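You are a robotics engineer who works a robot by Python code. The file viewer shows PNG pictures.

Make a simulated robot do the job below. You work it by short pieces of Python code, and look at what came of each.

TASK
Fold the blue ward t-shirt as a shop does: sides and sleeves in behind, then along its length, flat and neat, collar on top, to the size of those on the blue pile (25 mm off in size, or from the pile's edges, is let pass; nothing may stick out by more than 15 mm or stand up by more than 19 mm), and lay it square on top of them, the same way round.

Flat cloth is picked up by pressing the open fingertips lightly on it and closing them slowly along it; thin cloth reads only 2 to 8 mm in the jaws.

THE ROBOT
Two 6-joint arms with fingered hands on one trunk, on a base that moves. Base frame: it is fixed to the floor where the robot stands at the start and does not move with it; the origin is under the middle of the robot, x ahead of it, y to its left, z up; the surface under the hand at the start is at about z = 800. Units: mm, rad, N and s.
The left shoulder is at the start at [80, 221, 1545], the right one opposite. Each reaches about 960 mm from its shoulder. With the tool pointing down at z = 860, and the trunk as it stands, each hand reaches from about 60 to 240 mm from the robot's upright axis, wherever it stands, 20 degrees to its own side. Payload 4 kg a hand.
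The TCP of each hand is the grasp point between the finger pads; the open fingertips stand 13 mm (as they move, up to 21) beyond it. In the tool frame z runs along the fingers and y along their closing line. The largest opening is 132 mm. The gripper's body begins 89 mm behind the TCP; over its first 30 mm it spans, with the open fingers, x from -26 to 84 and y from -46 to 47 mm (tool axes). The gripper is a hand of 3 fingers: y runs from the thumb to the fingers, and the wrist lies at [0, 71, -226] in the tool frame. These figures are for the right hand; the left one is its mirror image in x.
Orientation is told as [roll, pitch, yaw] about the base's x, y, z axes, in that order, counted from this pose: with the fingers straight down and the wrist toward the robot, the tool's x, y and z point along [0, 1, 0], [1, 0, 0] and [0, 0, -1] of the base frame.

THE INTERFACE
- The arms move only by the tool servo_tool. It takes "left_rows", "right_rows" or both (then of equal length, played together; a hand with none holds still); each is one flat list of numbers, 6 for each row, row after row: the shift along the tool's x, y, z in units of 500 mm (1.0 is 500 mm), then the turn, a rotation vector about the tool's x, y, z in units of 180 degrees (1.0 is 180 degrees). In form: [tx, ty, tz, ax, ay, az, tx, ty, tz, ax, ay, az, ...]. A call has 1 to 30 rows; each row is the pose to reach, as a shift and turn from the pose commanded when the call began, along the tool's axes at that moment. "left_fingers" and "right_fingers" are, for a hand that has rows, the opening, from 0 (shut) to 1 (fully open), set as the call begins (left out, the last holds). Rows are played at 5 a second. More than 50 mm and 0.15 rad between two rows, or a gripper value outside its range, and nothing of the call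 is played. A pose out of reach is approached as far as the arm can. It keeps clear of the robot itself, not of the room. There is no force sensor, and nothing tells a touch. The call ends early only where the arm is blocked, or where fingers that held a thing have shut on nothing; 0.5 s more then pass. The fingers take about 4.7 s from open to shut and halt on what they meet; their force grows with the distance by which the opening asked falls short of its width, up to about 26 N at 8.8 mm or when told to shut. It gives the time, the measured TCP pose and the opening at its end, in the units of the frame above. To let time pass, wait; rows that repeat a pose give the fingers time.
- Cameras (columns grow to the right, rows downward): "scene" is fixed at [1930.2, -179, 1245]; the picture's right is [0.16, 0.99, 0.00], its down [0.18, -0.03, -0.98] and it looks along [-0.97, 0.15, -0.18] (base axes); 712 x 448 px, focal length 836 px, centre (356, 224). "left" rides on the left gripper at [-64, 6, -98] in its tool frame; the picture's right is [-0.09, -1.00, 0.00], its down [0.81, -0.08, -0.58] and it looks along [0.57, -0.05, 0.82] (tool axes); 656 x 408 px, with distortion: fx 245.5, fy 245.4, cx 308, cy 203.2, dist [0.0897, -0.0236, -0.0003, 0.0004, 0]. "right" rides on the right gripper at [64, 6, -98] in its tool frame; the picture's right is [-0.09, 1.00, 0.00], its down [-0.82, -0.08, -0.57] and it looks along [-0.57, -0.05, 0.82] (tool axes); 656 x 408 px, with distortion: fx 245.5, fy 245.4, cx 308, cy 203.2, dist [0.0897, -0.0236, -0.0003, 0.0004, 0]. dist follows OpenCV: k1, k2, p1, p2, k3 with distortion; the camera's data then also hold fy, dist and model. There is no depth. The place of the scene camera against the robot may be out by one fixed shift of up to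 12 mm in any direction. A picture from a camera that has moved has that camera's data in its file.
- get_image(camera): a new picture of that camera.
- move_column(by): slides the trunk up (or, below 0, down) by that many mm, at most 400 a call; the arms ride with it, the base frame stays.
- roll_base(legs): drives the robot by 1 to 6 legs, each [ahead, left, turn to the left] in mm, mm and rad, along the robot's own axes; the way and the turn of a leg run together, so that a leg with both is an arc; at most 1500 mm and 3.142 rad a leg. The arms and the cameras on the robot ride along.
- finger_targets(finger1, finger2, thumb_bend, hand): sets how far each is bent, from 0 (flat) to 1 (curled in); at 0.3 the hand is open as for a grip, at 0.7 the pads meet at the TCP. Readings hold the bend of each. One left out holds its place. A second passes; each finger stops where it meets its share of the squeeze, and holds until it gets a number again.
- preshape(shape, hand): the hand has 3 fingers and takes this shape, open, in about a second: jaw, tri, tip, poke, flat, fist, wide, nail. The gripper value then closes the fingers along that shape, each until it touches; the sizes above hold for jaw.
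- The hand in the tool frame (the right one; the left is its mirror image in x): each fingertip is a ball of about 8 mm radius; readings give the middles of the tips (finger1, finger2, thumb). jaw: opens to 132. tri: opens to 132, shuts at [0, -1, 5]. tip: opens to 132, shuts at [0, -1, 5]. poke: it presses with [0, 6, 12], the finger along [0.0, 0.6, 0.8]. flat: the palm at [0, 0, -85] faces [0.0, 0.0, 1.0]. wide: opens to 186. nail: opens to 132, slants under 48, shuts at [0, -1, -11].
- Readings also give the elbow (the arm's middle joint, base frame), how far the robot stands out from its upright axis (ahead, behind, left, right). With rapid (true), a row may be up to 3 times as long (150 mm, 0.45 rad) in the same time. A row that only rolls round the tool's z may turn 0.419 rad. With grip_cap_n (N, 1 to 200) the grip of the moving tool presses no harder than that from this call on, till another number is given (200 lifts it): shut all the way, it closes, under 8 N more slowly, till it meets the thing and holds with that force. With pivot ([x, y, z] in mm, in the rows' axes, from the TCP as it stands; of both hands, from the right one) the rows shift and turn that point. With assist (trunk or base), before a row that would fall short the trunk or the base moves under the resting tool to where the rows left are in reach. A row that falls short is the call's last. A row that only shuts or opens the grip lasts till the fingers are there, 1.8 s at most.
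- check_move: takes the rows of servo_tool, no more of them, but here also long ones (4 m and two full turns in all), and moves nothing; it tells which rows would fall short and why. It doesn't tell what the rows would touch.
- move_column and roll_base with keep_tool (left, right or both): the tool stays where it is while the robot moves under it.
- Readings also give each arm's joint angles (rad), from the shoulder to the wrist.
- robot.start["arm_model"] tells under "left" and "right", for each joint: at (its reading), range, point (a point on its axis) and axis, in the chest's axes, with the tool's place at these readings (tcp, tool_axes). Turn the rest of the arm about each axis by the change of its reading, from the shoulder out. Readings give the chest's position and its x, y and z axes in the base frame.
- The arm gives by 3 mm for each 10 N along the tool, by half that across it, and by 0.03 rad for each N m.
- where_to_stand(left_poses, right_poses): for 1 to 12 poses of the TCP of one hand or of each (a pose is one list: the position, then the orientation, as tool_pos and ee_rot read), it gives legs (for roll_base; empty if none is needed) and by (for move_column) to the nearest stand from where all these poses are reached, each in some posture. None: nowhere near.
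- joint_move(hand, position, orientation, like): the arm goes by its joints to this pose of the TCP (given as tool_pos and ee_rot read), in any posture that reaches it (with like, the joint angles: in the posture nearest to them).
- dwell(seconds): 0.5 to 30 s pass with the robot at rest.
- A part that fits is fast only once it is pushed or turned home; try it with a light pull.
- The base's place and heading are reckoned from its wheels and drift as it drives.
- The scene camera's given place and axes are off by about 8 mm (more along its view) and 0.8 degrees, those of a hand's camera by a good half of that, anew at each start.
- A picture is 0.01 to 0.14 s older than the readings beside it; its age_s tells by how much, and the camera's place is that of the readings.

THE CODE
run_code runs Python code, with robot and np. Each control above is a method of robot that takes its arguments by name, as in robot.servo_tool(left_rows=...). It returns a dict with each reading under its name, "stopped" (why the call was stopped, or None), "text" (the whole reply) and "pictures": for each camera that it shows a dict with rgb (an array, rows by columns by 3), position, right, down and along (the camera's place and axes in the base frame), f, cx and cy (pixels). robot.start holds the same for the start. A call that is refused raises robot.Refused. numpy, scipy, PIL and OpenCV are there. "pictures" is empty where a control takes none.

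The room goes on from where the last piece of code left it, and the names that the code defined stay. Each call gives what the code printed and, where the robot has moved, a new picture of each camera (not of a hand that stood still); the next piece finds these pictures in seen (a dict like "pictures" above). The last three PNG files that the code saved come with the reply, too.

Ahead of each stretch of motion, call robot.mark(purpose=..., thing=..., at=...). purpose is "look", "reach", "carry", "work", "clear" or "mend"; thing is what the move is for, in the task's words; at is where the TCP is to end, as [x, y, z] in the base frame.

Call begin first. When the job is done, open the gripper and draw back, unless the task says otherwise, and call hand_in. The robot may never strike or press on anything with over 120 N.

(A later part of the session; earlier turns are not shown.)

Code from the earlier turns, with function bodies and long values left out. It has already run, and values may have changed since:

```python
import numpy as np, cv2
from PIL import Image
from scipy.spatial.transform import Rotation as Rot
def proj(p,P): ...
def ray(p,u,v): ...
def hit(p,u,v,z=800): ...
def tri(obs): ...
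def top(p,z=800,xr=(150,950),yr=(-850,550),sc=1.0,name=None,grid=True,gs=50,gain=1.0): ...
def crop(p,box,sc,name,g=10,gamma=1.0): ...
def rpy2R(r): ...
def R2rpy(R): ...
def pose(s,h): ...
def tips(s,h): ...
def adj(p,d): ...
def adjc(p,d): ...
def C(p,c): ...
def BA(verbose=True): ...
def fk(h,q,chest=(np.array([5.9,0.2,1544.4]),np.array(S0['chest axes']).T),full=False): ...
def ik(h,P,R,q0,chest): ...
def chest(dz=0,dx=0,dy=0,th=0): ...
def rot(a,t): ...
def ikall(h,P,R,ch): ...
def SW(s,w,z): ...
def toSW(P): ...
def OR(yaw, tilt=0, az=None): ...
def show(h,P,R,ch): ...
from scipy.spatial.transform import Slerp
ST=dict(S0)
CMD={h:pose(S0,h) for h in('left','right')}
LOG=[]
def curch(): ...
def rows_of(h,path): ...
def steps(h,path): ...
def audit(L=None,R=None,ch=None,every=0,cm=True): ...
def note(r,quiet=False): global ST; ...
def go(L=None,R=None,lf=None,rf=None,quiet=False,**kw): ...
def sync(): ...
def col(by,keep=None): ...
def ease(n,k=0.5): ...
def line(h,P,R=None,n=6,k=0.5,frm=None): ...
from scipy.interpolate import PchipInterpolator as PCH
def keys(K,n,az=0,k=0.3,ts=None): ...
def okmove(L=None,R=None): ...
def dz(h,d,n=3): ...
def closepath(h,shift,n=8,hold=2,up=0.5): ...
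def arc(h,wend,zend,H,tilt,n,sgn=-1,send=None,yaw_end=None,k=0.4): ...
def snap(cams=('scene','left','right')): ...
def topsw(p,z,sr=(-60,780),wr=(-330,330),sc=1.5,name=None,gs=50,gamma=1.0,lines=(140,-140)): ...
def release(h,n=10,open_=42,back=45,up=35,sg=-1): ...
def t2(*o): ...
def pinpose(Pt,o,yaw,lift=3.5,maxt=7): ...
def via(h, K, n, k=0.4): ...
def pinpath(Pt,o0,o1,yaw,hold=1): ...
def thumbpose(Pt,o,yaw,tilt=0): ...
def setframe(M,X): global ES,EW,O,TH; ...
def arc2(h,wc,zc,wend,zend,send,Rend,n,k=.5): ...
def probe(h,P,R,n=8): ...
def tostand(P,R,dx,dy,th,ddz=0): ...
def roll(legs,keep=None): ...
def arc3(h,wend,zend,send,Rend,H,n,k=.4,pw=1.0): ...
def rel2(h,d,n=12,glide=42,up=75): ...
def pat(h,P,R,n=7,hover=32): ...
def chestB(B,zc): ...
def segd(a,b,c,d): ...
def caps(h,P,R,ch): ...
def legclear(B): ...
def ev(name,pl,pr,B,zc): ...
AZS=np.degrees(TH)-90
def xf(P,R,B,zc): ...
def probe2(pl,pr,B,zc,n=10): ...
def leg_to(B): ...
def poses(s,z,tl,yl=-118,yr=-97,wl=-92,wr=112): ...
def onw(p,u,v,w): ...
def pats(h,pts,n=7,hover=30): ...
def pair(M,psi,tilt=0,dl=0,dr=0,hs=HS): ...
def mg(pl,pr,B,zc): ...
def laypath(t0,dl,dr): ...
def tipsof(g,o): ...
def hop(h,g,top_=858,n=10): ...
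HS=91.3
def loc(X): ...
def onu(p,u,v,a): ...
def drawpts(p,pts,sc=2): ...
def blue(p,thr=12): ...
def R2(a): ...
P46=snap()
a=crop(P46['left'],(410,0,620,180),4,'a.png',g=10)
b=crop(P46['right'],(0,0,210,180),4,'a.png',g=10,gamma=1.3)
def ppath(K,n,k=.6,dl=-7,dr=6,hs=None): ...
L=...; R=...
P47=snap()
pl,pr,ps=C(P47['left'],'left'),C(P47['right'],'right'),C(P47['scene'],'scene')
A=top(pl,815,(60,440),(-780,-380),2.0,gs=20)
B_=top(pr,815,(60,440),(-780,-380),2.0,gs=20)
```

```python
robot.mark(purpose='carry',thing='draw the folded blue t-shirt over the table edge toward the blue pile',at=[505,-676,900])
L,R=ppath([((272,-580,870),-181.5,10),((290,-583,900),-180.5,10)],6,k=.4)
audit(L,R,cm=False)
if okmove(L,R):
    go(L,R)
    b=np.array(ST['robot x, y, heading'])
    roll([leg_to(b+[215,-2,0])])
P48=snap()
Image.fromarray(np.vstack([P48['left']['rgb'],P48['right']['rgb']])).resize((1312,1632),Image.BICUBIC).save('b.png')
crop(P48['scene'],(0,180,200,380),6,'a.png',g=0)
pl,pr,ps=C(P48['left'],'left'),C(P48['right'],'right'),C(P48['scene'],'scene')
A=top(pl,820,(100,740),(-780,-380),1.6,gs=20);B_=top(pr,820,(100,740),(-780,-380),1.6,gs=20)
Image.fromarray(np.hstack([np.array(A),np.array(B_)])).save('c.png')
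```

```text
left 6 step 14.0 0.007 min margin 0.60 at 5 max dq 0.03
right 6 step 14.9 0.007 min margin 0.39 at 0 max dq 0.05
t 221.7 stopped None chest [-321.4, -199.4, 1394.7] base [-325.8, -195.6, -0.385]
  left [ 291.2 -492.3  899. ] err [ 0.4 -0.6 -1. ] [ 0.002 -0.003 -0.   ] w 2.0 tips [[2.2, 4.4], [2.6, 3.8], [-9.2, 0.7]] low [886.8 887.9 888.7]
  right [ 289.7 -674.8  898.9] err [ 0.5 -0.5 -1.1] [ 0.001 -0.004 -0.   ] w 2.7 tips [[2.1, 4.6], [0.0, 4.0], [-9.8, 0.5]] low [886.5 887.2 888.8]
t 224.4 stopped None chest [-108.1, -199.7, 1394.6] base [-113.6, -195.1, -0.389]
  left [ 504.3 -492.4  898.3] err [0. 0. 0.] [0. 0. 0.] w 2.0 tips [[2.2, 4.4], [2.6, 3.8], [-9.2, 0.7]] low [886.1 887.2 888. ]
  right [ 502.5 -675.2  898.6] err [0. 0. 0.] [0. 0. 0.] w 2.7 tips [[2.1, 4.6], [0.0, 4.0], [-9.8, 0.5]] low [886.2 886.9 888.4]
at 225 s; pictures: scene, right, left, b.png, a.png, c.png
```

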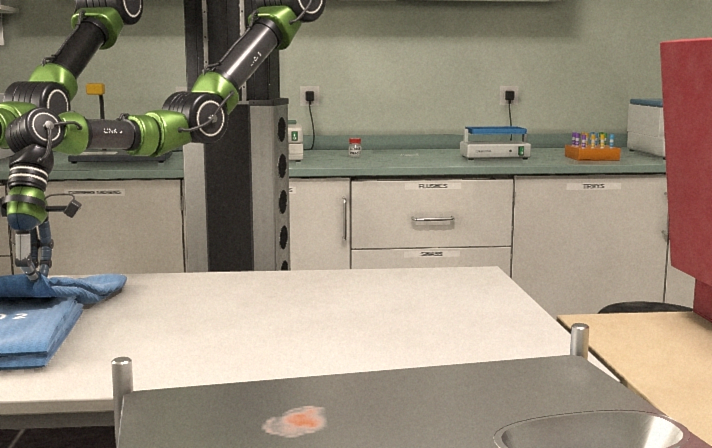

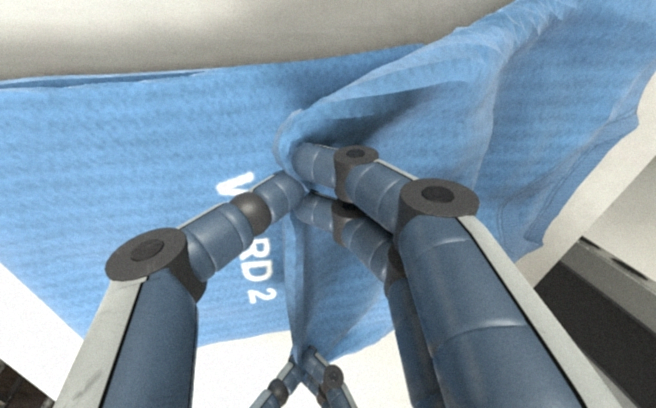

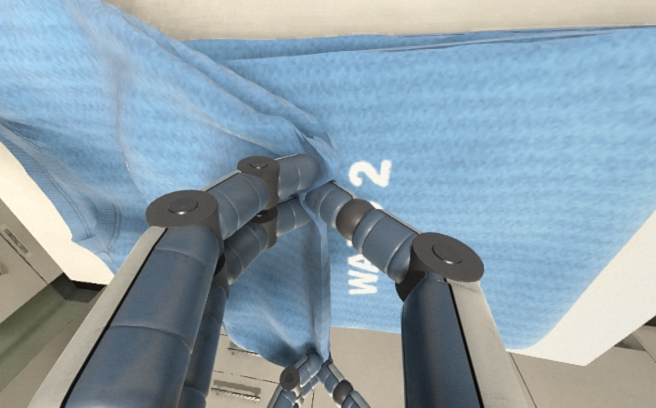

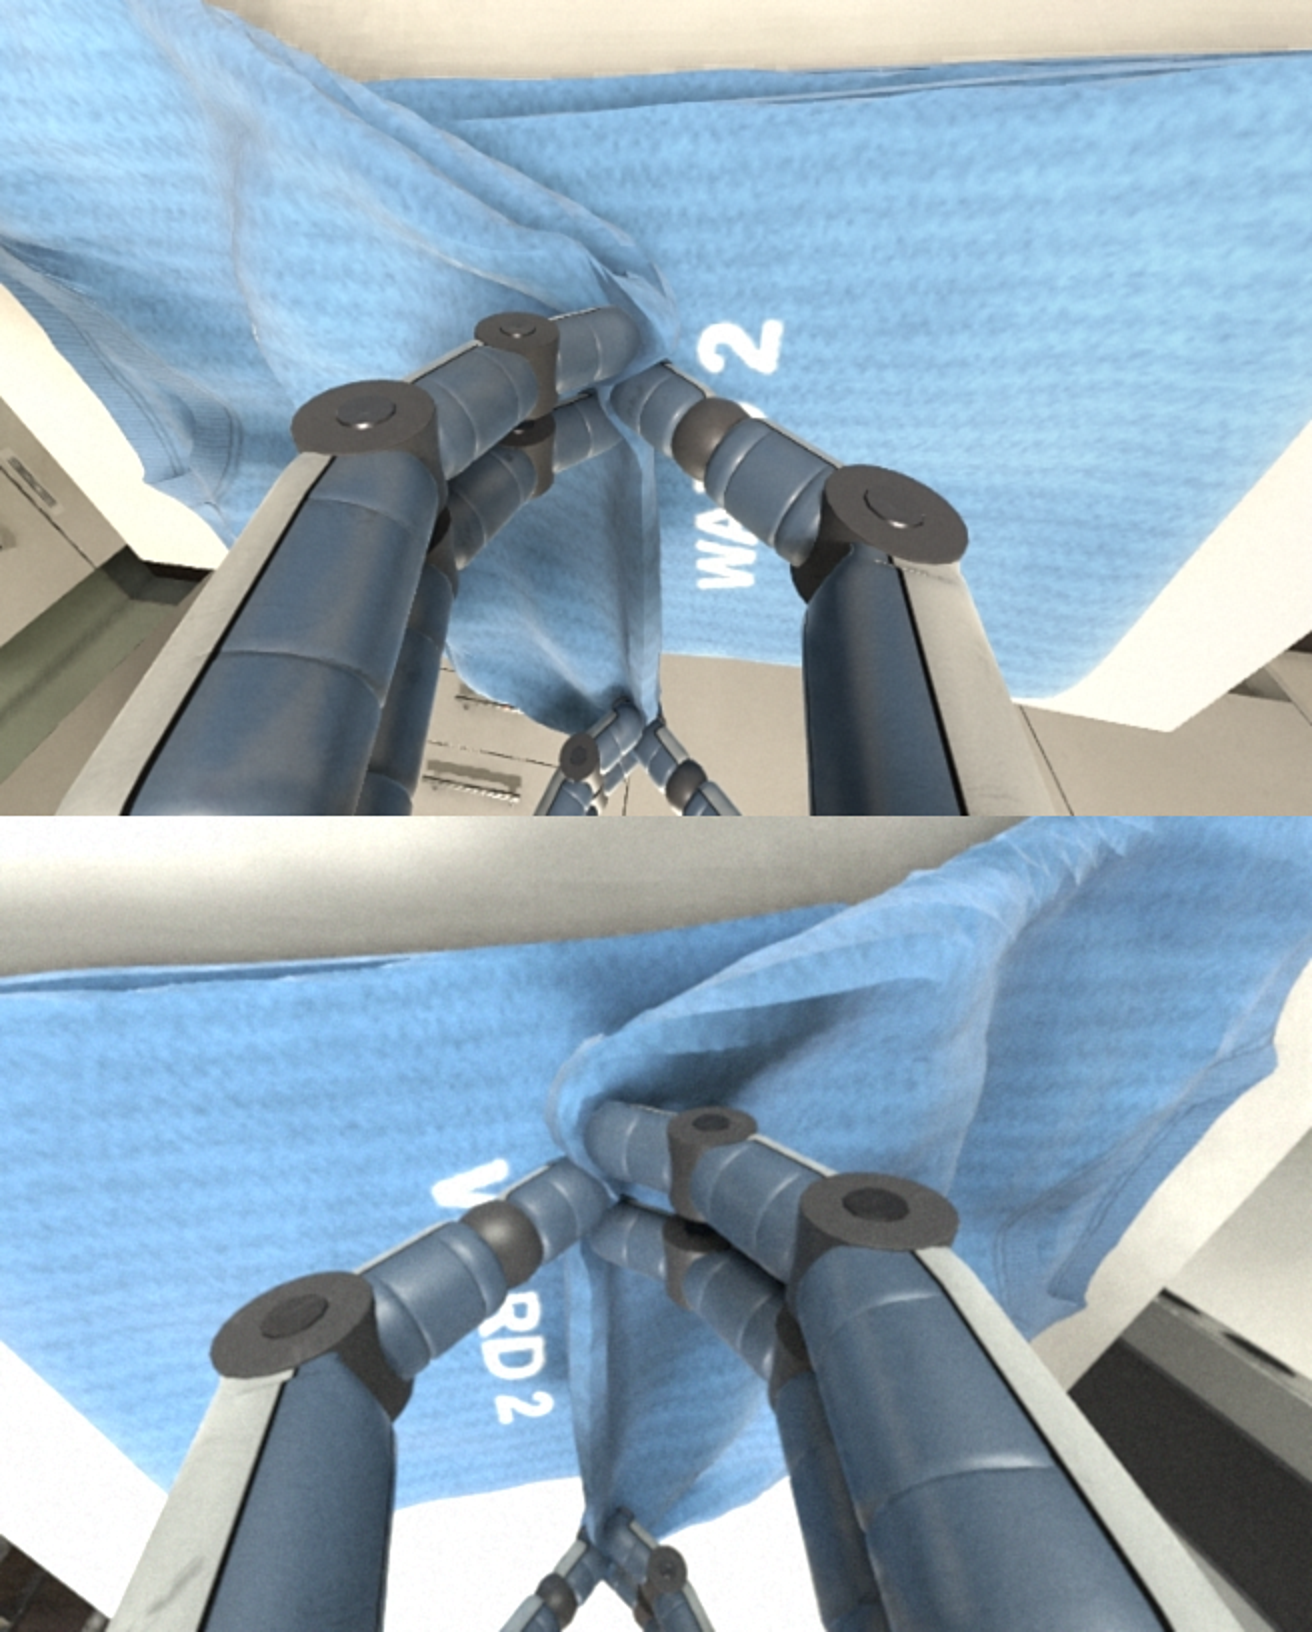

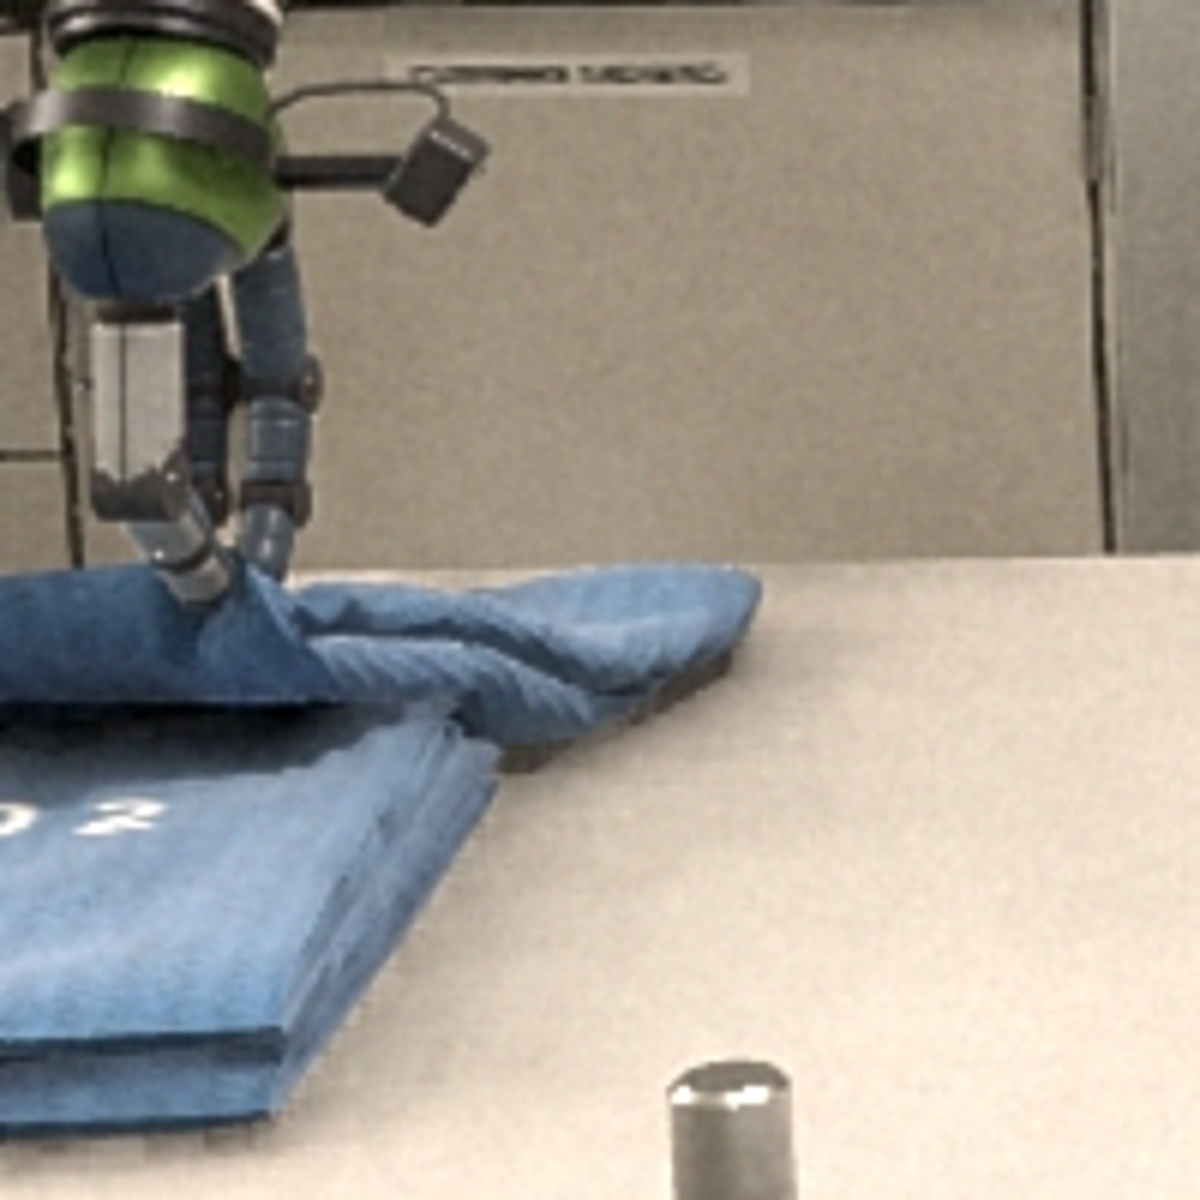

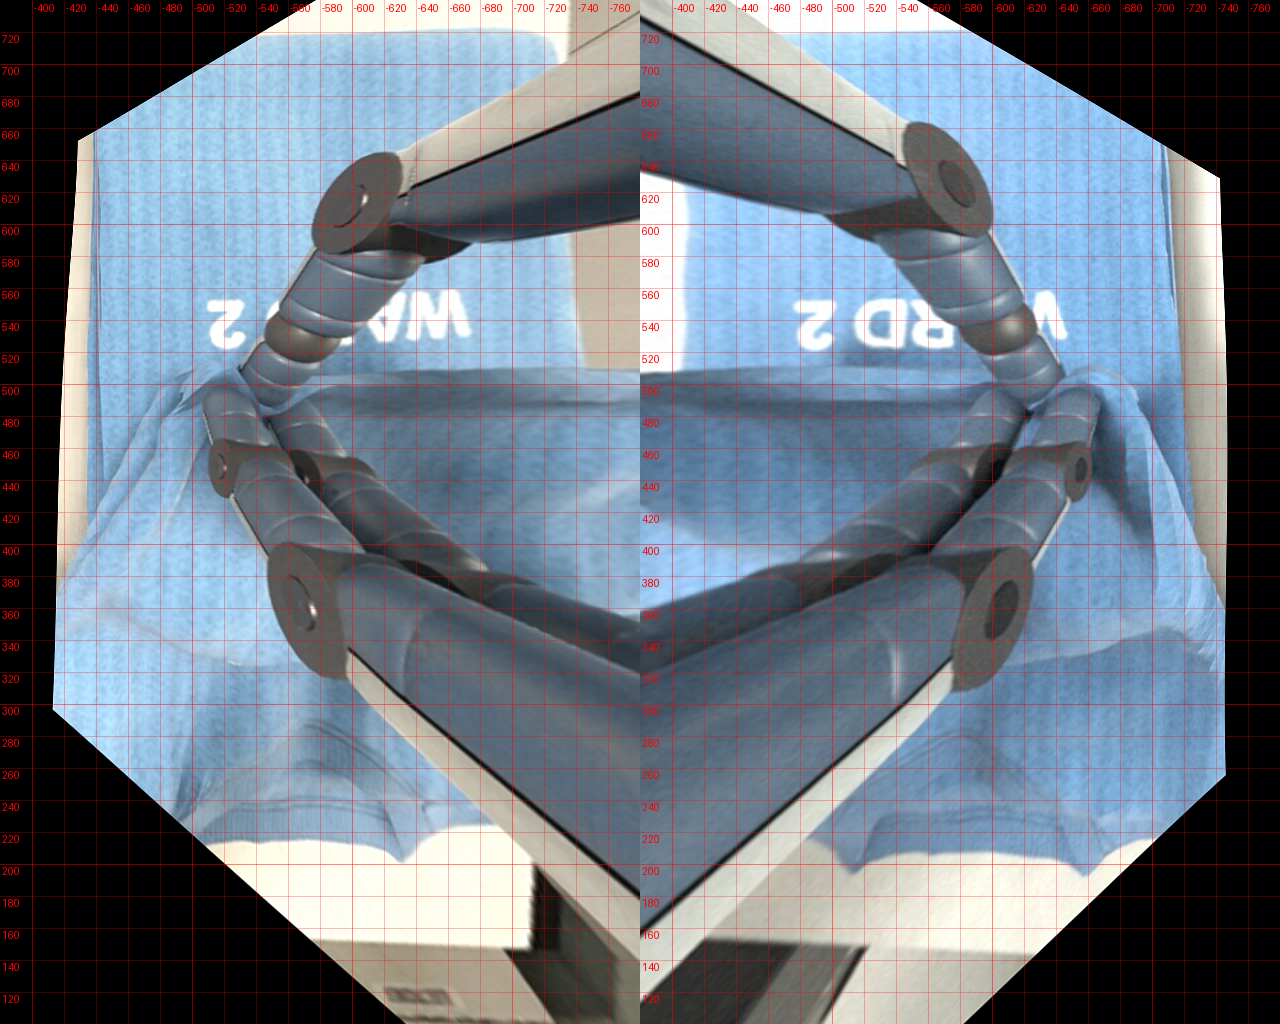

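```python
for uv,z in[((127,280),818),((122,292),806),((95,302),806)]: print(uv,hit(ps,*uv,z).round())
a=P46['scene']['rgb'][280:380,0:130].astype(float);b=P48['scene']['rgb'][280:380,0:130].astype(float)
Image.fromarray(np.hstack([a,b,np.clip(128+3*(b-a),0,255)]).astype(np.uint8)).resize((130*3*4,400),Image.BICUBIC).save('a.png')
# history of the side-fold poses
last=None
for i,s_ in enumerate(LOG):
    if s_['time']>152: break
    row=[]
    for h in('left','right'):
        p,R=pose(s_,h);y=R[:,1];row.append(f"{h[0]} s{toSW(p[:2])[0]:.0f} w{toSW(p[:2])[1]:.0f} z{p[2]:.0f} yaw{np.degrees(np.arctan2(y[1],y[0])):.0f} t{np.degrees(np.arcsin(y[2])):.0f} o{s_[h+'_gripper_width']:.0f} j7 {s_[h+'_joint angles'][6]:.1f}")
    t=' | '.join(row)+f" B{np.round(s_['robot x, y, heading'],2).tolist()} c{s_['chest position'][2]:.0f}"
    if t!=last: print(s_['time'],t)
    last=t
```

```text
(127, 280) [ 244. -383.  818.]
(122, 292) [ 292. -388.  806.]
(95, 302) [ 357. -431.  806.]
3.6 l s576 w167 z1026 yaw-58 t16 o84 j7 -0.7 | r s64 w219 z1006 yaw-31 t14 o111 j7 0.3 B[1.1, 0.1, -0.0] c1544
8.5 l s541 w252 z1130 yaw-172 t-0 o42 j7 -2.9 | r s40 w205 z1130 yaw-176 t-0 o42 j7 2.9 B[1.1, 0.1, -0.0] c1544
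12.1 l s540 w252 z877 yaw-172 t-0 o42 j7 -2.9 | r s40 w204 z876 yaw-176 t-0 o42 j7 2.9 B[1.1, 0.1, -0.0] c1290
14.7 l s534 w259 z818 yaw-172 t-0 o42 j7 -2.8 | r s39 w201 z817 yaw-176 t0 o42 j7 2.9 B[1.1, 0.1, -0.0] c1290
16.0 l s533 w259 z816 yaw-172 t-0 o41 j7 -2.8 | r s39 w201 z816 yaw-176 t0 o43 j7 2.8 B[1.1, 0.1, -0.0] c1290
18.5 l s528 w240 z817 yaw-172 t-0 o0 j7 -2.8 | r s35 w182 z817 yaw-176 t0 o0 j7 2.8 B[1.1, 0.1, -0.0] c1290
22.1 l s521 w143 z941 yaw-172 t-15 o0 j7 -2.9 | r s33 w147 z859 yaw-174 t-15 o0 j7 2.8 B[1.1, 0.1, -0.0] c1290
25.4 l s506 w-53 z832 yaw-168 t-39 o0 j7 -2.3 | r s27 w76 z828 yaw-170 t-39 o0 j7 2.3 B[1.1, 0.1, -0.0] c1290
26.8 l s506 w-54 z832 yaw-168 t-39 o0 j7 -2.4 | r s26 w56 z827 yaw-169 t-39 o0 j7 2.2 B[1.1, 0.1, -0.0] c1290
30.0 l s506 w-89 z874 yaw-168 t-39 o41 j7 -2.4 | r s25 w21 z869 yaw-169 t-39 o40 j7 2.3 B[1.1, 0.1, -0.0] c1290
33.1 l s517 w45 z819 yaw-177 t7 o13 j7 -3.0 | r s40 w74 z822 yaw-177 t0 o66 j7 2.9 B[1.1, 0.1, -0.0] c1290
37.3 l s510 w10 z818 yaw-177 t2 o42 j7 -3.0 | r s33 w10 z821 yaw-177 t-0 o66 j7 2.9 B[1.1, 0.1, -0.0] c1290
39.2 l s510 w9 z818 yaw-177 t1 o86 j7 -3.0 | r s33 w10 z821 yaw-177 t-0 o66 j7 2.9 B[1.1, 0.1, -0.0] c1290
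43.0 l s510 w9 z818 yaw-177 t2 o138 j7 -3.0 | r s33 w10 z821 yaw-177 t-0 o66 j7 2.9 B[1.1, 0.1, -0.0] c1290
46.8 l s486 w18 z912 yaw-170 t0 o150 j7 -2.8 | r s37 w-47 z898 yaw-177 t-0 o66 j7 2.9 B[1.1, 0.1, -0.0] c1290
49.1 l s448 w-33 z822 yaw-132 t3 o60 j7 -2.1 | r s37 w-47 z898 yaw-177 t-0 o66 j7 2.9 B[1.1, 0.1, -0.0] c1290
52.0 l s357 w-87 z846 yaw-135 t3 o60 j7 -2.0 | r s37 w-47 z898 yaw-177 t-0 o66 j7 2.9 B[1.1, 0.1, -0.0] c1290
54.4 l s358 w-86 z984 yaw-135 t3 o60 j7 -2.0 | r s37 w-47 z1038 yaw-177 t0 o66 j7 2.9 B[1.1, 0.1, -0.0] c1429
57.1 l s636 w21 z985 yaw-158 t0 o111 j7 -2.9 | r s37 w-47 z1038 yaw-177 t-0 o66 j7 2.9 B[1.1, 0.1, -0.0] c1429
59.9 l s465 w-123 z861 yaw-176 t0 o49 j7 -2.7 | r s37 w-47 z1038 yaw-177 t-0 o66 j7 2.9 B[1.1, 0.1, -0.0] c1429
61.5 l s461 w-128 z819 yaw-178 t1 o33 j7 -2.7 | r s37 w-47 z1038 yaw-177 t-0 o66 j7 2.9 B[1.1, 0.1, -0.0] c1429
63.6 l s464 w-113 z819 yaw-178 t1 o0 j7 -2.8 | r s37 w-47 z1038 yaw-177 t-0 o66 j7 2.9 B[1.1, 0.1, -0.0] c1429
65.6 l s501 w-63 z906 yaw-175 t0 o0 j7 -2.9 | r s37 w-47 z1038 yaw-177 t-0 o66 j7 2.9 B[1.1, 0.1, -0.0] c1429
69.3 l s545 w184 z1013 yaw-166 t-0 o0 j7 -2.8 | r s37 w-47 z1038 yaw-177 t-0 o66 j7 2.9 B[1.1, 0.1, -0.0] c1429
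71.9 l s545 w185 z1013 yaw-166 t-0 o0 j7 -2.8 | r s72 w22 z852 yaw-168 t0 o32 j7 2.7 B[1.1, 0.1, -0.0] c1429
73.2 l s545 w184 z1013 yaw-166 t-0 o0 j7 -2.8 | r s73 w20 z819 yaw-168 t2 o32 j7 2.7 B[1.1, 0.1, -0.0] c1430
75.4 l s545 w184 z1013 yaw-166 t-0 o0 j7 -2.8 | r s78 w34 z819 yaw-168 t2 o0 j7 2.7 B[1.1, 0.1, -0.0] c1429
79.2 l s541 w171 z1016 yaw-166 t-0 o0 j7 -2.8 | r s27 w150 z895 yaw-155 t0 o0 j7 2.4 B[1.1, 0.1, -0.0] c1429
84.5 l s539 w-61 z829 yaw-177 t-24 o0 j7 -3.0 | r s28 w51 z827 yaw-147 t-21 o0 j7 1.7 B[1.1, 0.1, -0.0] c1429
91.5 l s539 w-74 z872 yaw-177 t-25 o35 j7 -3.0 | r s34 w35 z870 yaw-147 t-21 o35 j7 1.9 B[1.1, 0.1, -0.0] c1429
94.3 l s640 w49 z961 yaw-160 t0 o101 j7 -2.9 | r s36 w-71 z961 yaw-165 t-0 o35 j7 2.6 B[1.1, 0.1, -0.0] c1429
97.8 l s607 w104 z819 yaw-150 t0 o15 j7 -2.4 | r s36 w-71 z961 yaw-165 t-0 o35 j7 2.6 B[1.1, 0.1, -0.0] c1430
100.2 l s648 w117 z818 yaw-150 t0 o16 j7 -2.5 | r s36 w-71 z961 yaw-165 t-0 o35 j7 2.6 B[1.1, 0.1, -0.0] c1429
103.2 l s565 w-21 z911 yaw-170 t-0 o121 j7 -2.9 | r s36 w-71 z961 yaw-165 t-0 o35 j7 2.6 B[1.1, 0.1, -0.0] c1429
105.3 l s535 w-144 z910 yaw-170 t-0 o121 j7 -2.9 | r s5 w-193 z961 yaw-165 t0 o35 j7 2.6 B[-126.2, -13.4, -0.0] c1429
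108.3 l s545 w-351 z956 yaw-160 t-0 o60 j7 -2.9 | r s37 w-223 z955 yaw-148 t0 o60 j7 2.4 B[-126.3, -13.4, -0.0] c1429
109.8 l s545 w-351 z871 yaw-160 t-0 o60 j7 -2.9 | r s37 w-223 z871 yaw-148 t0 o60 j7 2.4 B[-126.3, -13.4, -0.0] c1344
111.9 l s532 w-354 z815 yaw-160 t0 o24 j7 -2.8 | r s31 w-224 z815 yaw-171 t0 o22 j7 2.8 B[-126.3, -13.4, -0.0] c1345
113.9 l s537 w-344 z815 yaw-160 t0 o0 j7 -2.8 | r s34 w-214 z815 yaw-171 t-0 o0 j7 2.8 B[-126.3, -13.4, -0.0] c1344
117.0 l s535 w-204 z1000 yaw-161 t1 o0 j7 -2.9 | r s35 w-156 z888 yaw-173 t3 o0 j7 2.9 B[-126.2, -13.4, -0.0] c1344
121.3 l s533 w47 z832 yaw-170 t6 o0 j7 -2.9 | r s36 w-53 z823 yaw-176 t12 o0 j7 3.0 B[-126.3, -13.4, -0.0] c1345
125.0 l s533 w96 z918 yaw-170 t6 o30 j7 -2.9 | r s36 w-2 z907 yaw-176 t12 o31 j7 3.0 B[-126.3, -13.4, -0.0] c1344
127.8 l s465 w13 z822 yaw-148 t-0 o40 j7 -2.3 | r s36 w-3 z908 yaw-176 t12 o31 j7 3.0 B[-126.3, -13.4, -0.0] c1345
130.5 l s519 w51 z821 yaw-165 t-0 o40 j7 -2.7 | r s36 w-3 z908 yaw-176 t12 o31 j7 3.0 B[-126.3, -13.4, -0.0] c1345
133.0 l s563 w-21 z821 yaw-172 t-0 o40 j7 -3.0 | r s36 w-3 z908 yaw-176 t12 o31 j7 3.0 B[-126.3, -13.4, -0.0] c1345
135.0 l s559 w-21 z924 yaw-168 t-0 o40 j7 -2.9 | r s36 w-2 z907 yaw-176 t12 o31 j7 3.0 B[-126.3, -13.4, -0.0] c1344
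137.5 l s548 w46 z821 yaw-170 t-0 o16 j7 -2.9 | r s36 w-3 z908 yaw-176 t12 o31 j7 3.0 B[-126.3, -13.4, -0.0] c1345
140.4 l s623 w-61 z818 yaw-162 t0 o16 j7 -2.9 | r s36 w-3 z908 yaw-176 t12 o31 j7 3.0 B[-126.2, -13.4, -0.0] c1345
142.9 l s599 w-71 z949 yaw-155 t0 o110 j7 -2.8 | r s36 w-2 z907 yaw-176 t12 o31 j7 3.0 B[-126.3, -13.4, -0.0] c1344
145.0 l s599 w-71 z1083 yaw-155 t0 o110 j7 -2.8 | r s37 w-3 z1041 yaw-176 t12 o31 j7 3.0 B[-126.3, -13.4, -0.0] c1480
147.6 l s483 w-145 z1083 yaw-130 t0 o110 j7 -2.8 | r s2 w155 z1043 yaw-151 t12 o31 j7 3.0 B[-41.8, -360.1, 0.44] c1479
152.0 l s35 w-90 z899 yaw-114 t0 o60 j7 -1.6 | r s39 w113 z900 yaw-95 t-0 o60 j7 1.9 B[-41.6, -360.6, 0.44] c1479
at 225 s; pictures: a.png
```

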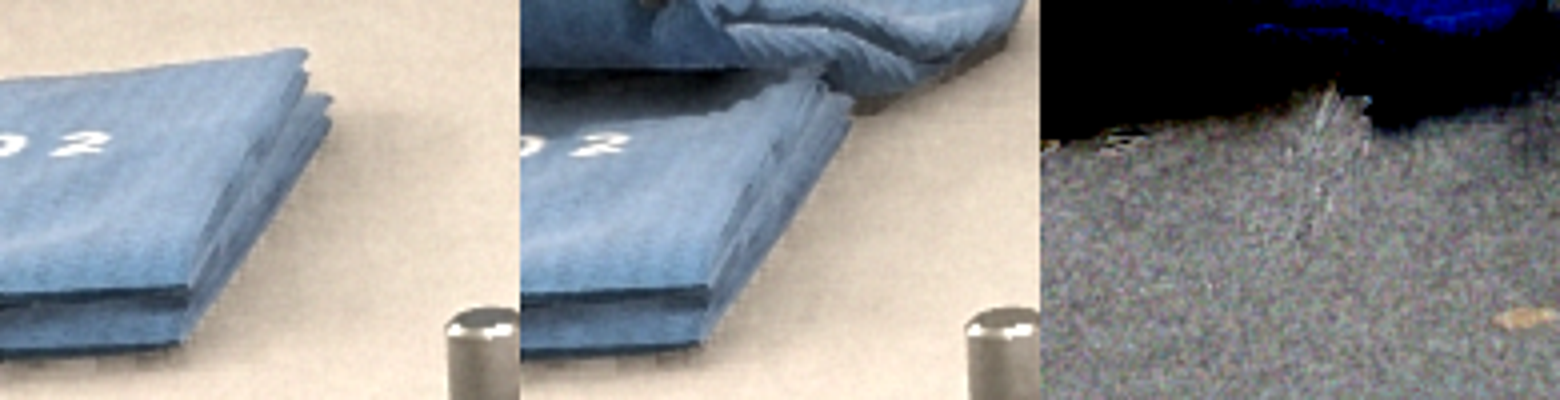

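```python
robot.mark(purpose='mend',thing='take the blue t-shirt back to the table to refold its sides',at=[295,-670,1200])
L,R=ppath([((410,-582,965),-180,2),((295,-578,1010),-180,-8)],10,k=.7)
audit(L,R,cm=False)
if okmove(L,R):
    go(L,R)
    col(190)
P49=snap()
Image.fromarray(np.vstack([P49['left']['rgb'],P49['right']['rgb']])).resize((1312,1632),Image.BICUBIC).save('b.png')
crop(P49['scene'],(0,60,280,380),4,'a.png',g=0)
pl,pr,ps=C(P49['left'],'left'),C(P49['right'],'right'),C(P49['scene'],'scene')
A=top(pl,828,(300,740),(-760,-410),2.0,gs=20);B_=top(pr,828,(300,740),(-760,-410),2.0,gs=20)
Image.fromarray(np.hstack([np.array(A),np.array(B_)])).save('c.png')
```

```text
left 10 step 31.5 0.045 min margin 0.30 at 9 max dq 0.13
right 10 step 31.3 0.045 min margin 0.38 at 3 max dq 0.18
t 227.4 stopped None chest [-111.6, -199.4, 1394.7] base [-113.6, -195.0, -0.389]
  left [ 293.8 -486.4 1010.6] err [-1.2  0.3  0.6] [ 0.     0.005 -0.   ] w 2.0 tips [[2.2, 4.4], [2.6, 3.8], [-9.2, 0.7]] low [ 998.1  998.3 1003.1]
  right [ 293.5 -669.  1010.5] err [-1.5  0.3  0.5] [ 0.003 -0.002  0.001] w 2.6 tips [[2.1, 4.6], [0.0, 4.0], [-9.8, 0.5]] low [ 997.8  998.4 1003.4]
t 230.6 stopped None chest [-111.9, -199.4, 1584.8] base [-113.6, -195.0, -0.389]
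  left [ 292.9 -486.5 1199.1] err [0. 0. 0.] [0. 0. 0.] w 2.0 tips [[2.2, 4.4], [2.6, 3.8], [-9.2, 0.7]] low [1186.7 1186.7 1191.7]
  right [ 292.8 -668.7 1200. ] err [0. 0. 0.] [0. 0. 0.] w 2.6 tips [[2.1, 4.6], [0.0, 4.0], [-9.8, 0.5]] low [1187.3 1187.9 1192.9]
at 233 s; pictures: scene, right, left, b.png, a.png, c.png
```

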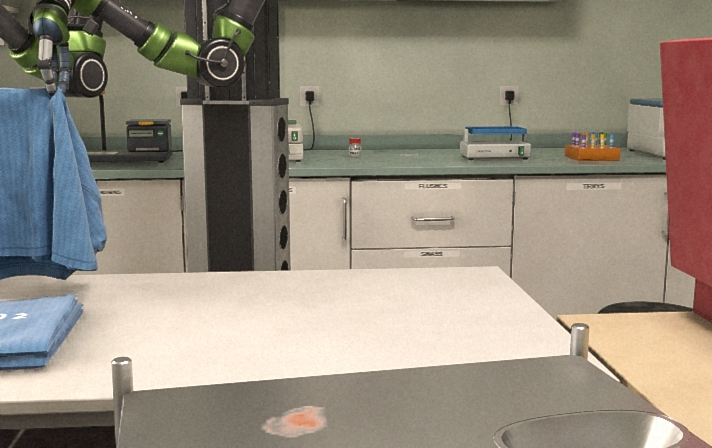

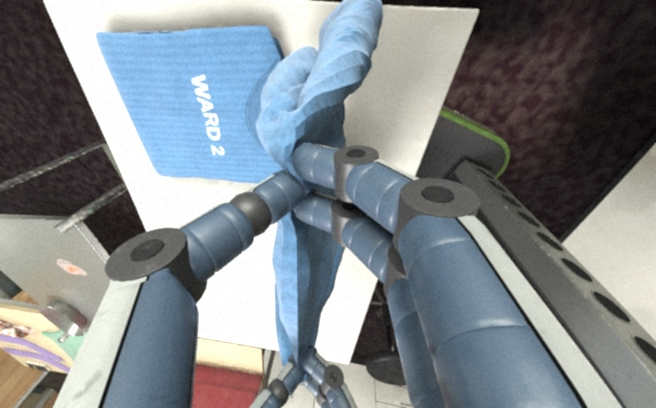

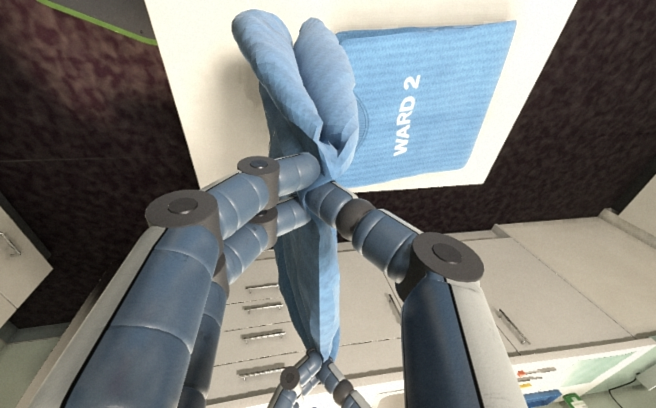

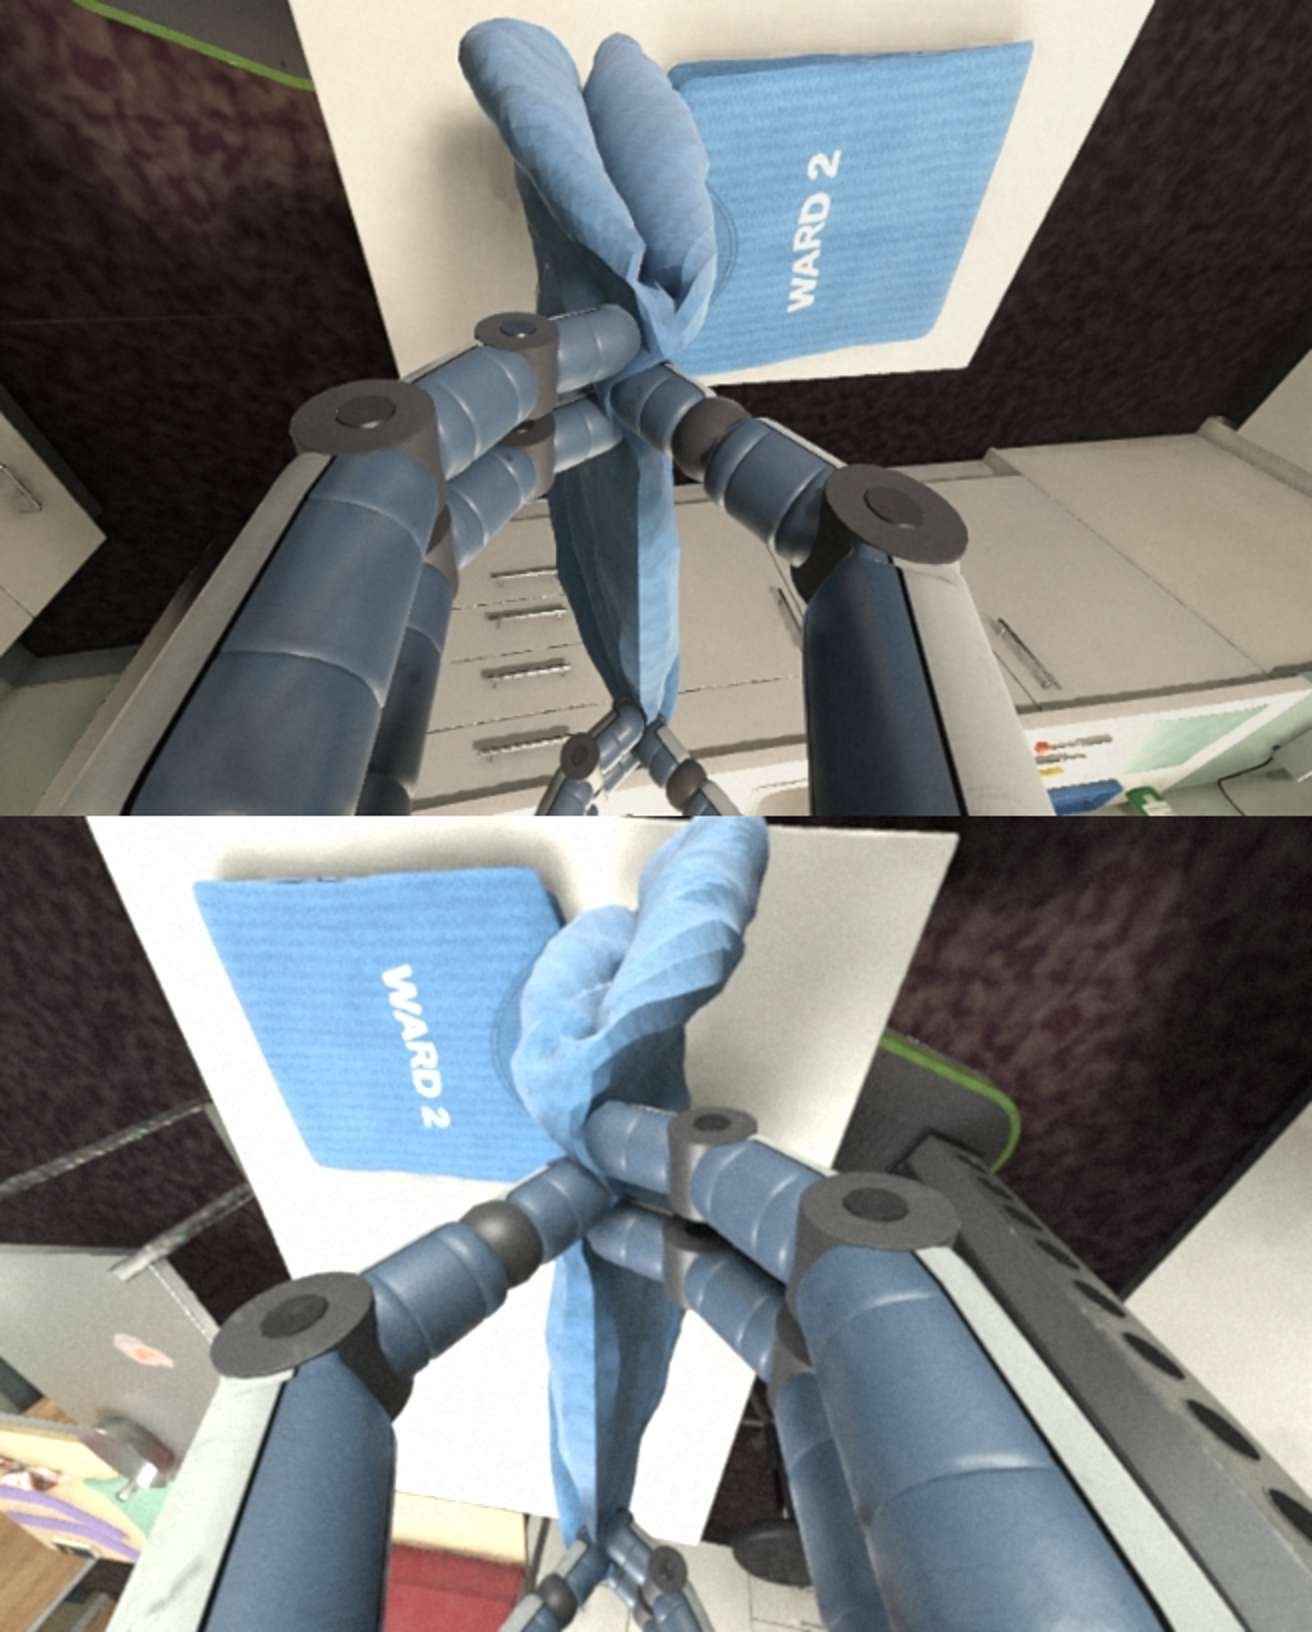

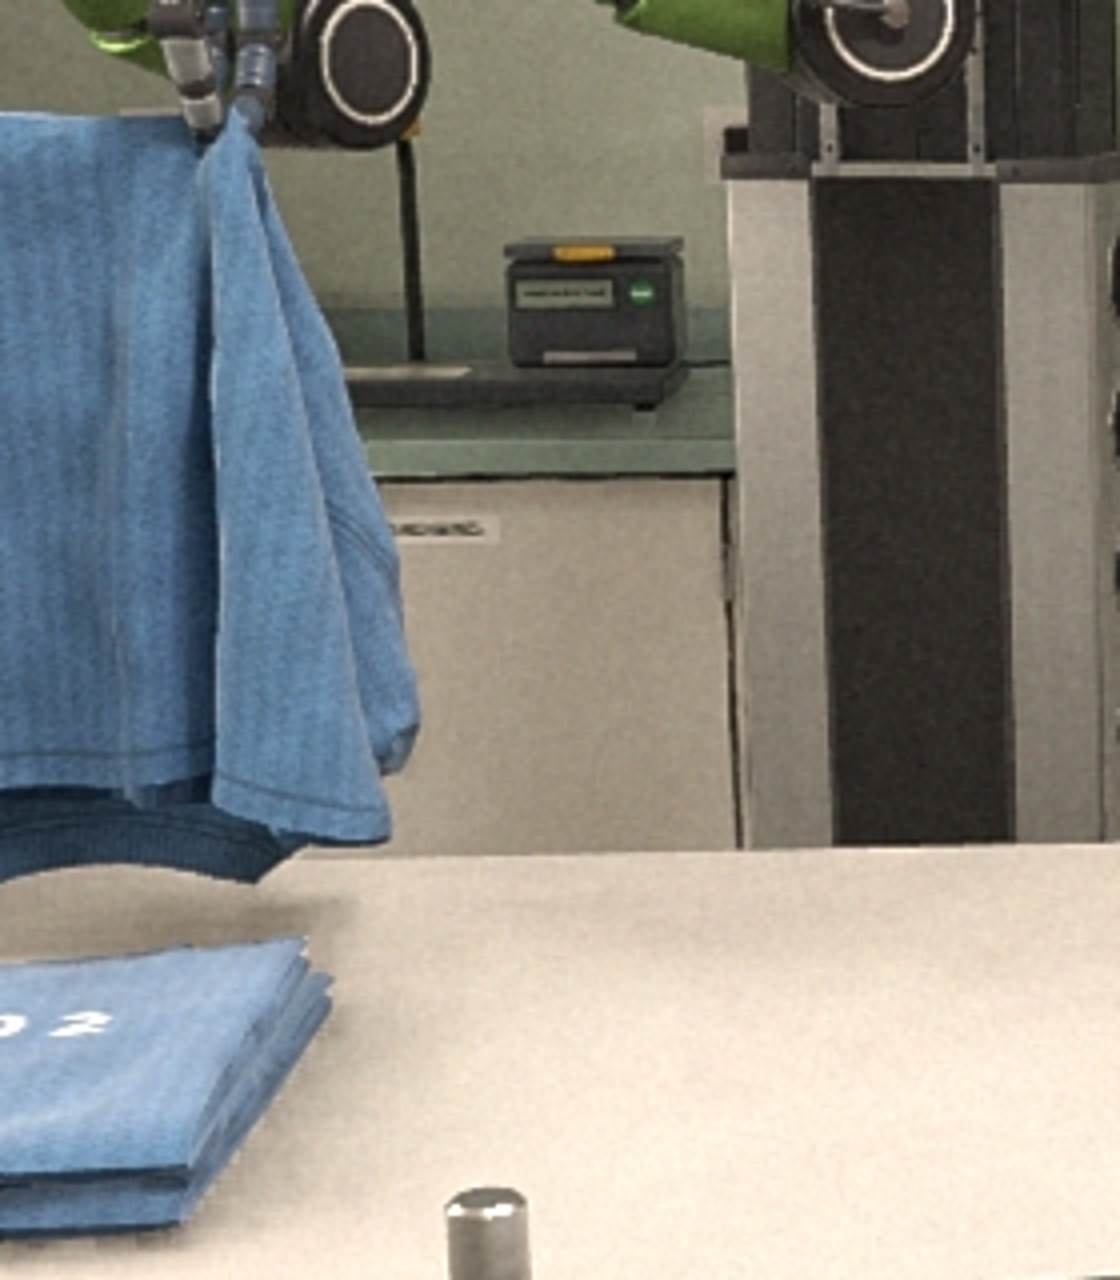

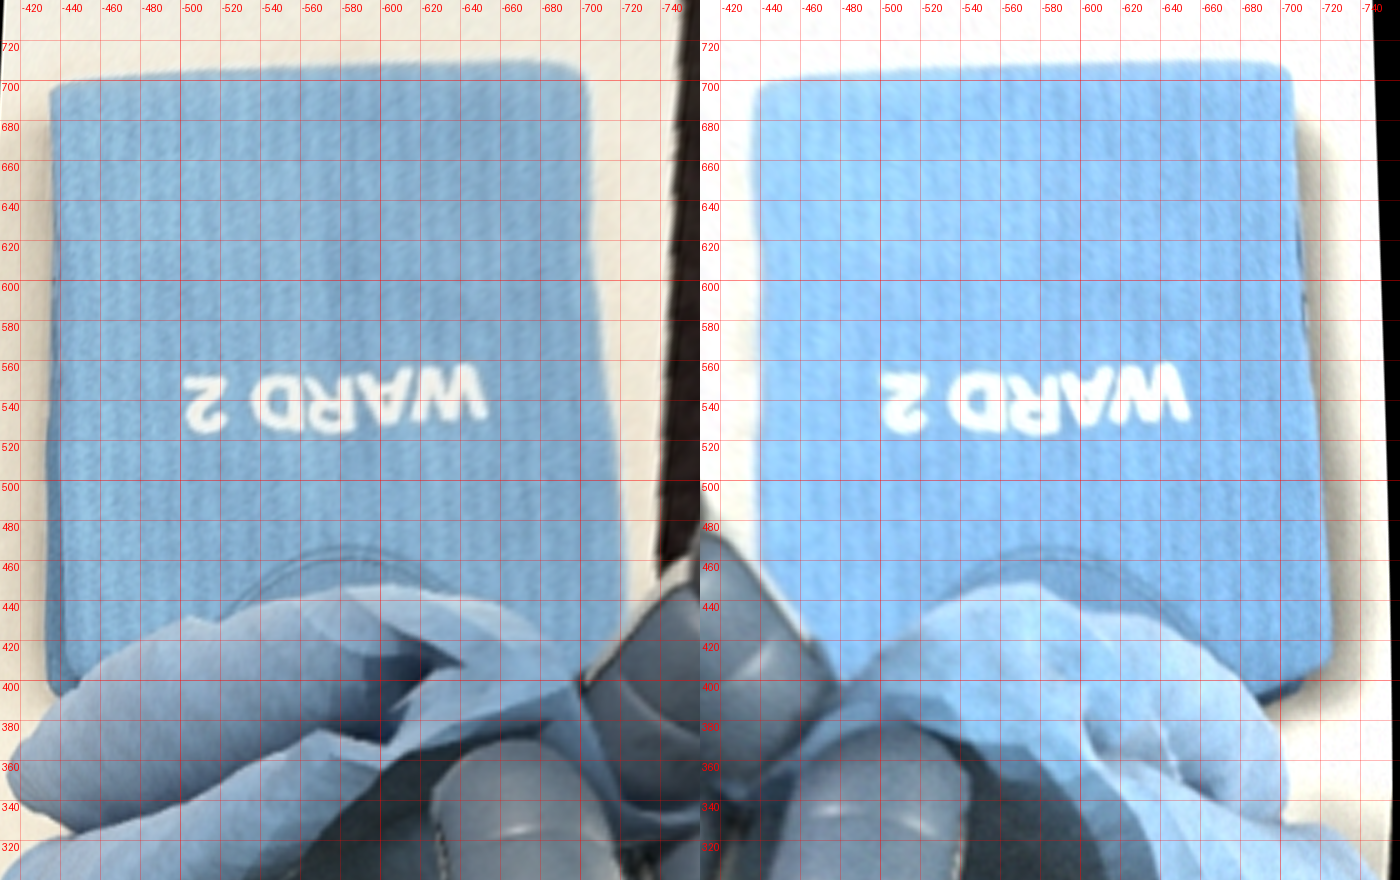

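```python
for B in[(16,-7,25.5),(30,-40,28),(20,-60,30),(60,-60,25)]:
    Br=np.array([B[0],B[1],np.radians(B[2])]);print(B,legclear(Br))
    for zc in(1585,1520,1460,1400):
        print('  ',zc,[tuple(np.round(mg(*pair(SW(s,0,z),AZS,t,-13,2,hs=HS),Br,zc),2).tolist()) for s,z,t in[(700,1205,-10),(640,1110,-8),(540,1000,-8),(450,900,-8),(385,825,-8)]])
```

```text
(16, -7, 25.5) [367.  62.]
   1585 [(0.31, 0.62, 45.51), (0.39, 0.74, 34.25), (0.45, 0.88, 12.0), (0.55, 0.96, -3.89), (-9, -9, -99)]
   1520 [(0.19, 0.54, 50.69), (0.27, 0.64, 39.8), (0.33, 0.74, 15.31), (0.4, 0.81, -13.02), (0.53, 0.86, -23.31)]
   1460 [(0.1, 0.48, 55.96), (0.16, 0.56, 46.43), (0.22, 0.61, 23.01), (0.28, 0.68, -10.57), (0.36, 0.73, -36.07)]
   1400 [(0.01, 0.42, 60.5), (0.06, 0.46, 53.1), (0.11, 0.49, 33.24), (0.17, 0.55, -0.6), (0.23, 0.6, -33.83)]
(30, -40, 28) [325.  84.]
   1585 [(0.35, 0.58, 51.03), (0.44, 0.69, 41.52), (0.5, 0.92, 21.46), (0.58, 1.0, 5.32), (-9, -9, -99)]
   1520 [(0.23, 0.5, 55.69), (0.31, 0.59, 46.36), (0.37, 0.77, 24.59), (0.43, 0.85, -1.85), (0.53, 0.9, -13.96)]
   1460 [(0.13, 0.44, 59.93), (0.2, 0.52, 51.77), (0.26, 0.64, 31.48), (0.31, 0.72, 0.66), (0.38, 0.77, -23.82)]
   1400 [(0.04, 0.39, 63.96), (0.09, 0.45, 57.71), (0.15, 0.52, 40.11), (0.2, 0.59, 9.72), (0.26, 0.64, -21.29)]
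(20, -60, 30) [305. 108.]
   1585 [(0.39, 0.59, 51.16), (0.48, 0.7, 42.52), (0.55, 0.93, 24.01), (0.63, 0.98, 9.57), (-9, -9, -99)]
   1520 [(0.27, 0.51, 55.37), (0.35, 0.6, 46.74), (0.42, 0.79, 26.53), (0.48, 0.87, 1.97), (0.58, 0.93, -9.28)]
   1460 [(0.17, 0.45, 59.31), (0.24, 0.52, 51.72), (0.3, 0.66, 32.67), (0.36, 0.74, 3.94), (0.43, 0.79, -18.81)]
   1400 [(0.08, 0.4, 63.02), (0.13, 0.46, 57.31), (0.2, 0.54, 40.73), (0.25, 0.61, 12.24), (0.3, 0.67, -16.83)]
(60, -60, 25) [302.  86.]
   1585 [(0.35, 0.53, 56.82), (0.44, 0.64, 48.82), (0.5, 0.86, 31.9), (0.55, 1.05, 16.39), (0.66, 0.8, 17.76)]
   1520 [(0.22, 0.46, 60.29), (0.31, 0.55, 52.62), (0.37, 0.74, 34.35), (0.41, 0.9, 11.12), (0.48, 0.95, -2.35)]
   1460 [(0.1, 0.4, 63.86), (0.18, 0.47, 57.31), (0.25, 0.64, 39.86), (0.29, 0.76, 13.33), (0.34, 0.82, -9.35)]
   1400 [(0.0, 0.36, 64.89), (0.07, 0.41, 61.94), (0.14, 0.55, 47.25), (0.18, 0.63, 20.53), (0.22, 0.69, -7.12)]
at 233 s; pictures: none, as the robot has not moved
```

```python
B2=np.array([60,-60,np.radians(25)]);zc=ST['chest position'][2]
el,er=pair(SW(690,0,1215),AZS,-10,-13,2,hs=HS);el=xf(*el,B2,zc);er=xf(*er,B2,zc)
M1=(el[0]+er[0])/2;d1=er[0]-el[0];psi1=np.degrees(np.arctan2(d1[1],d1[0]))-90;print(M1,psi1)
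L,R=ppath([((318,-520,1222),-175,-10),((400,-410,1226),-162,-10),(M1,psi1,-10)],15,k=.8,dl=-11,dr=3)
audit(L,R,cm=False)
robot.mark(purpose='mend',thing='take the blue t-shirt back to the table to refold its sides',at=SW(690,91,1215).tolist())
if okmove(L,R):
    go(L,R)
    lg=leg_to(B2);print(lg)
    b0=np.array(ST['robot x, y, heading']);rel=R2(-b0[2])@((CMD['left'][0]+CMD['right'][0])[:2]/2-b0[:2]);mx=[]
    for f in np.linspace(0,1,7):
        a=lg[2]*f;V=np.eye(2)*f if abs(a)<1e-6 else np.array([[np.sin(a),-(1-np.cos(a))],[1-np.cos(a),np.sin(a)]])/lg[2]
        b=b0[:2]+R2(b0[2])@V@lg[:2];h=b0[2]+a;m=b+R2(h)@rel;mx.append(m[0]);print(b.round(),m.round(),legclear(np.array([*b,h])))
    if max(mx)<700: roll([lg])
P50=snap()
Image.fromarray(np.vstack([P50['left']['rgb'],P50['right']['rgb']])).resize((1312,1632),Image.BICUBIC).save('b.png')
crop(P50['scene'],(420,60,700,380),4,'a.png',g=0)
```

```text
[ 538.805 -308.624 1215.   ] -145.9685513545737
left 15 step 31.3 0.058 min margin 0.22 at 6 max dq 0.07
right 15 step 39.6 0.058 min margin 0.30 at 6 max dq 0.13
t 237.1 stopped None chest [-108.9, -197.8, 1584.6] base [-113.6, -195.0, -0.389]
  left [ 489.  -232.1 1215.4] err [1.3 0.9 0.4] [-0.003 -0.001 -0.005] w 1.8 tips [[2.2, 4.4], [2.6, 3.8], [-9.2, 0.7]] low [1203.  1202.9 1208.3]
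  right [ 591.3 -383.8 1214.5] err [ 1.4  0.5 -0.5] [-0.009 -0.003 -0.003] w 2.6 tips [[2.1, 4.6], [0.0, 4.0], [-9.8, 0.5]] low [1201.8 1202.3 1207.7]
[181.86395098299636, 134.64320145870602, 0.8253323129985823]
[-114. -195.] [ 539. -309.] [192. 339.]
[ -78. -183.] [ 584. -206.] [187. 299.]
[ -44. -167.] [615. -99.] [205. 256.]
[ -13. -146.] [631.  12.] [240. 212.]
[  15. -121.] [631. 124.] [276. 168.]
[ 40. -92.] [616. 235.] [296. 126.]
[ 60. -60.] [586. 342.] [302.  86.]
t 240.2 stopped None chest [61.0, -60.7, 1584.6] base [55.4, -62.0, 0.435]
  left [ 492.9  354.4 1216.2] err [0. 0. 0.] [0. 0. 0.] w 1.8 tips [[2.2, 4.4], [2.6, 3.8], [-9.2, 0.7]] low [1203.8 1203.7 1209.1]
  right [ 673.8  326.1 1215.5] err [0. 0. 0.] [0. 0. 0.] w 2.5 tips [[1.0, 3.3], [0.0, 4.0], [-9.8, 0.5]] low [1204.2 1203.4 1208.7]
at 242 s; pictures: scene, right, left, b.png, a.png
```

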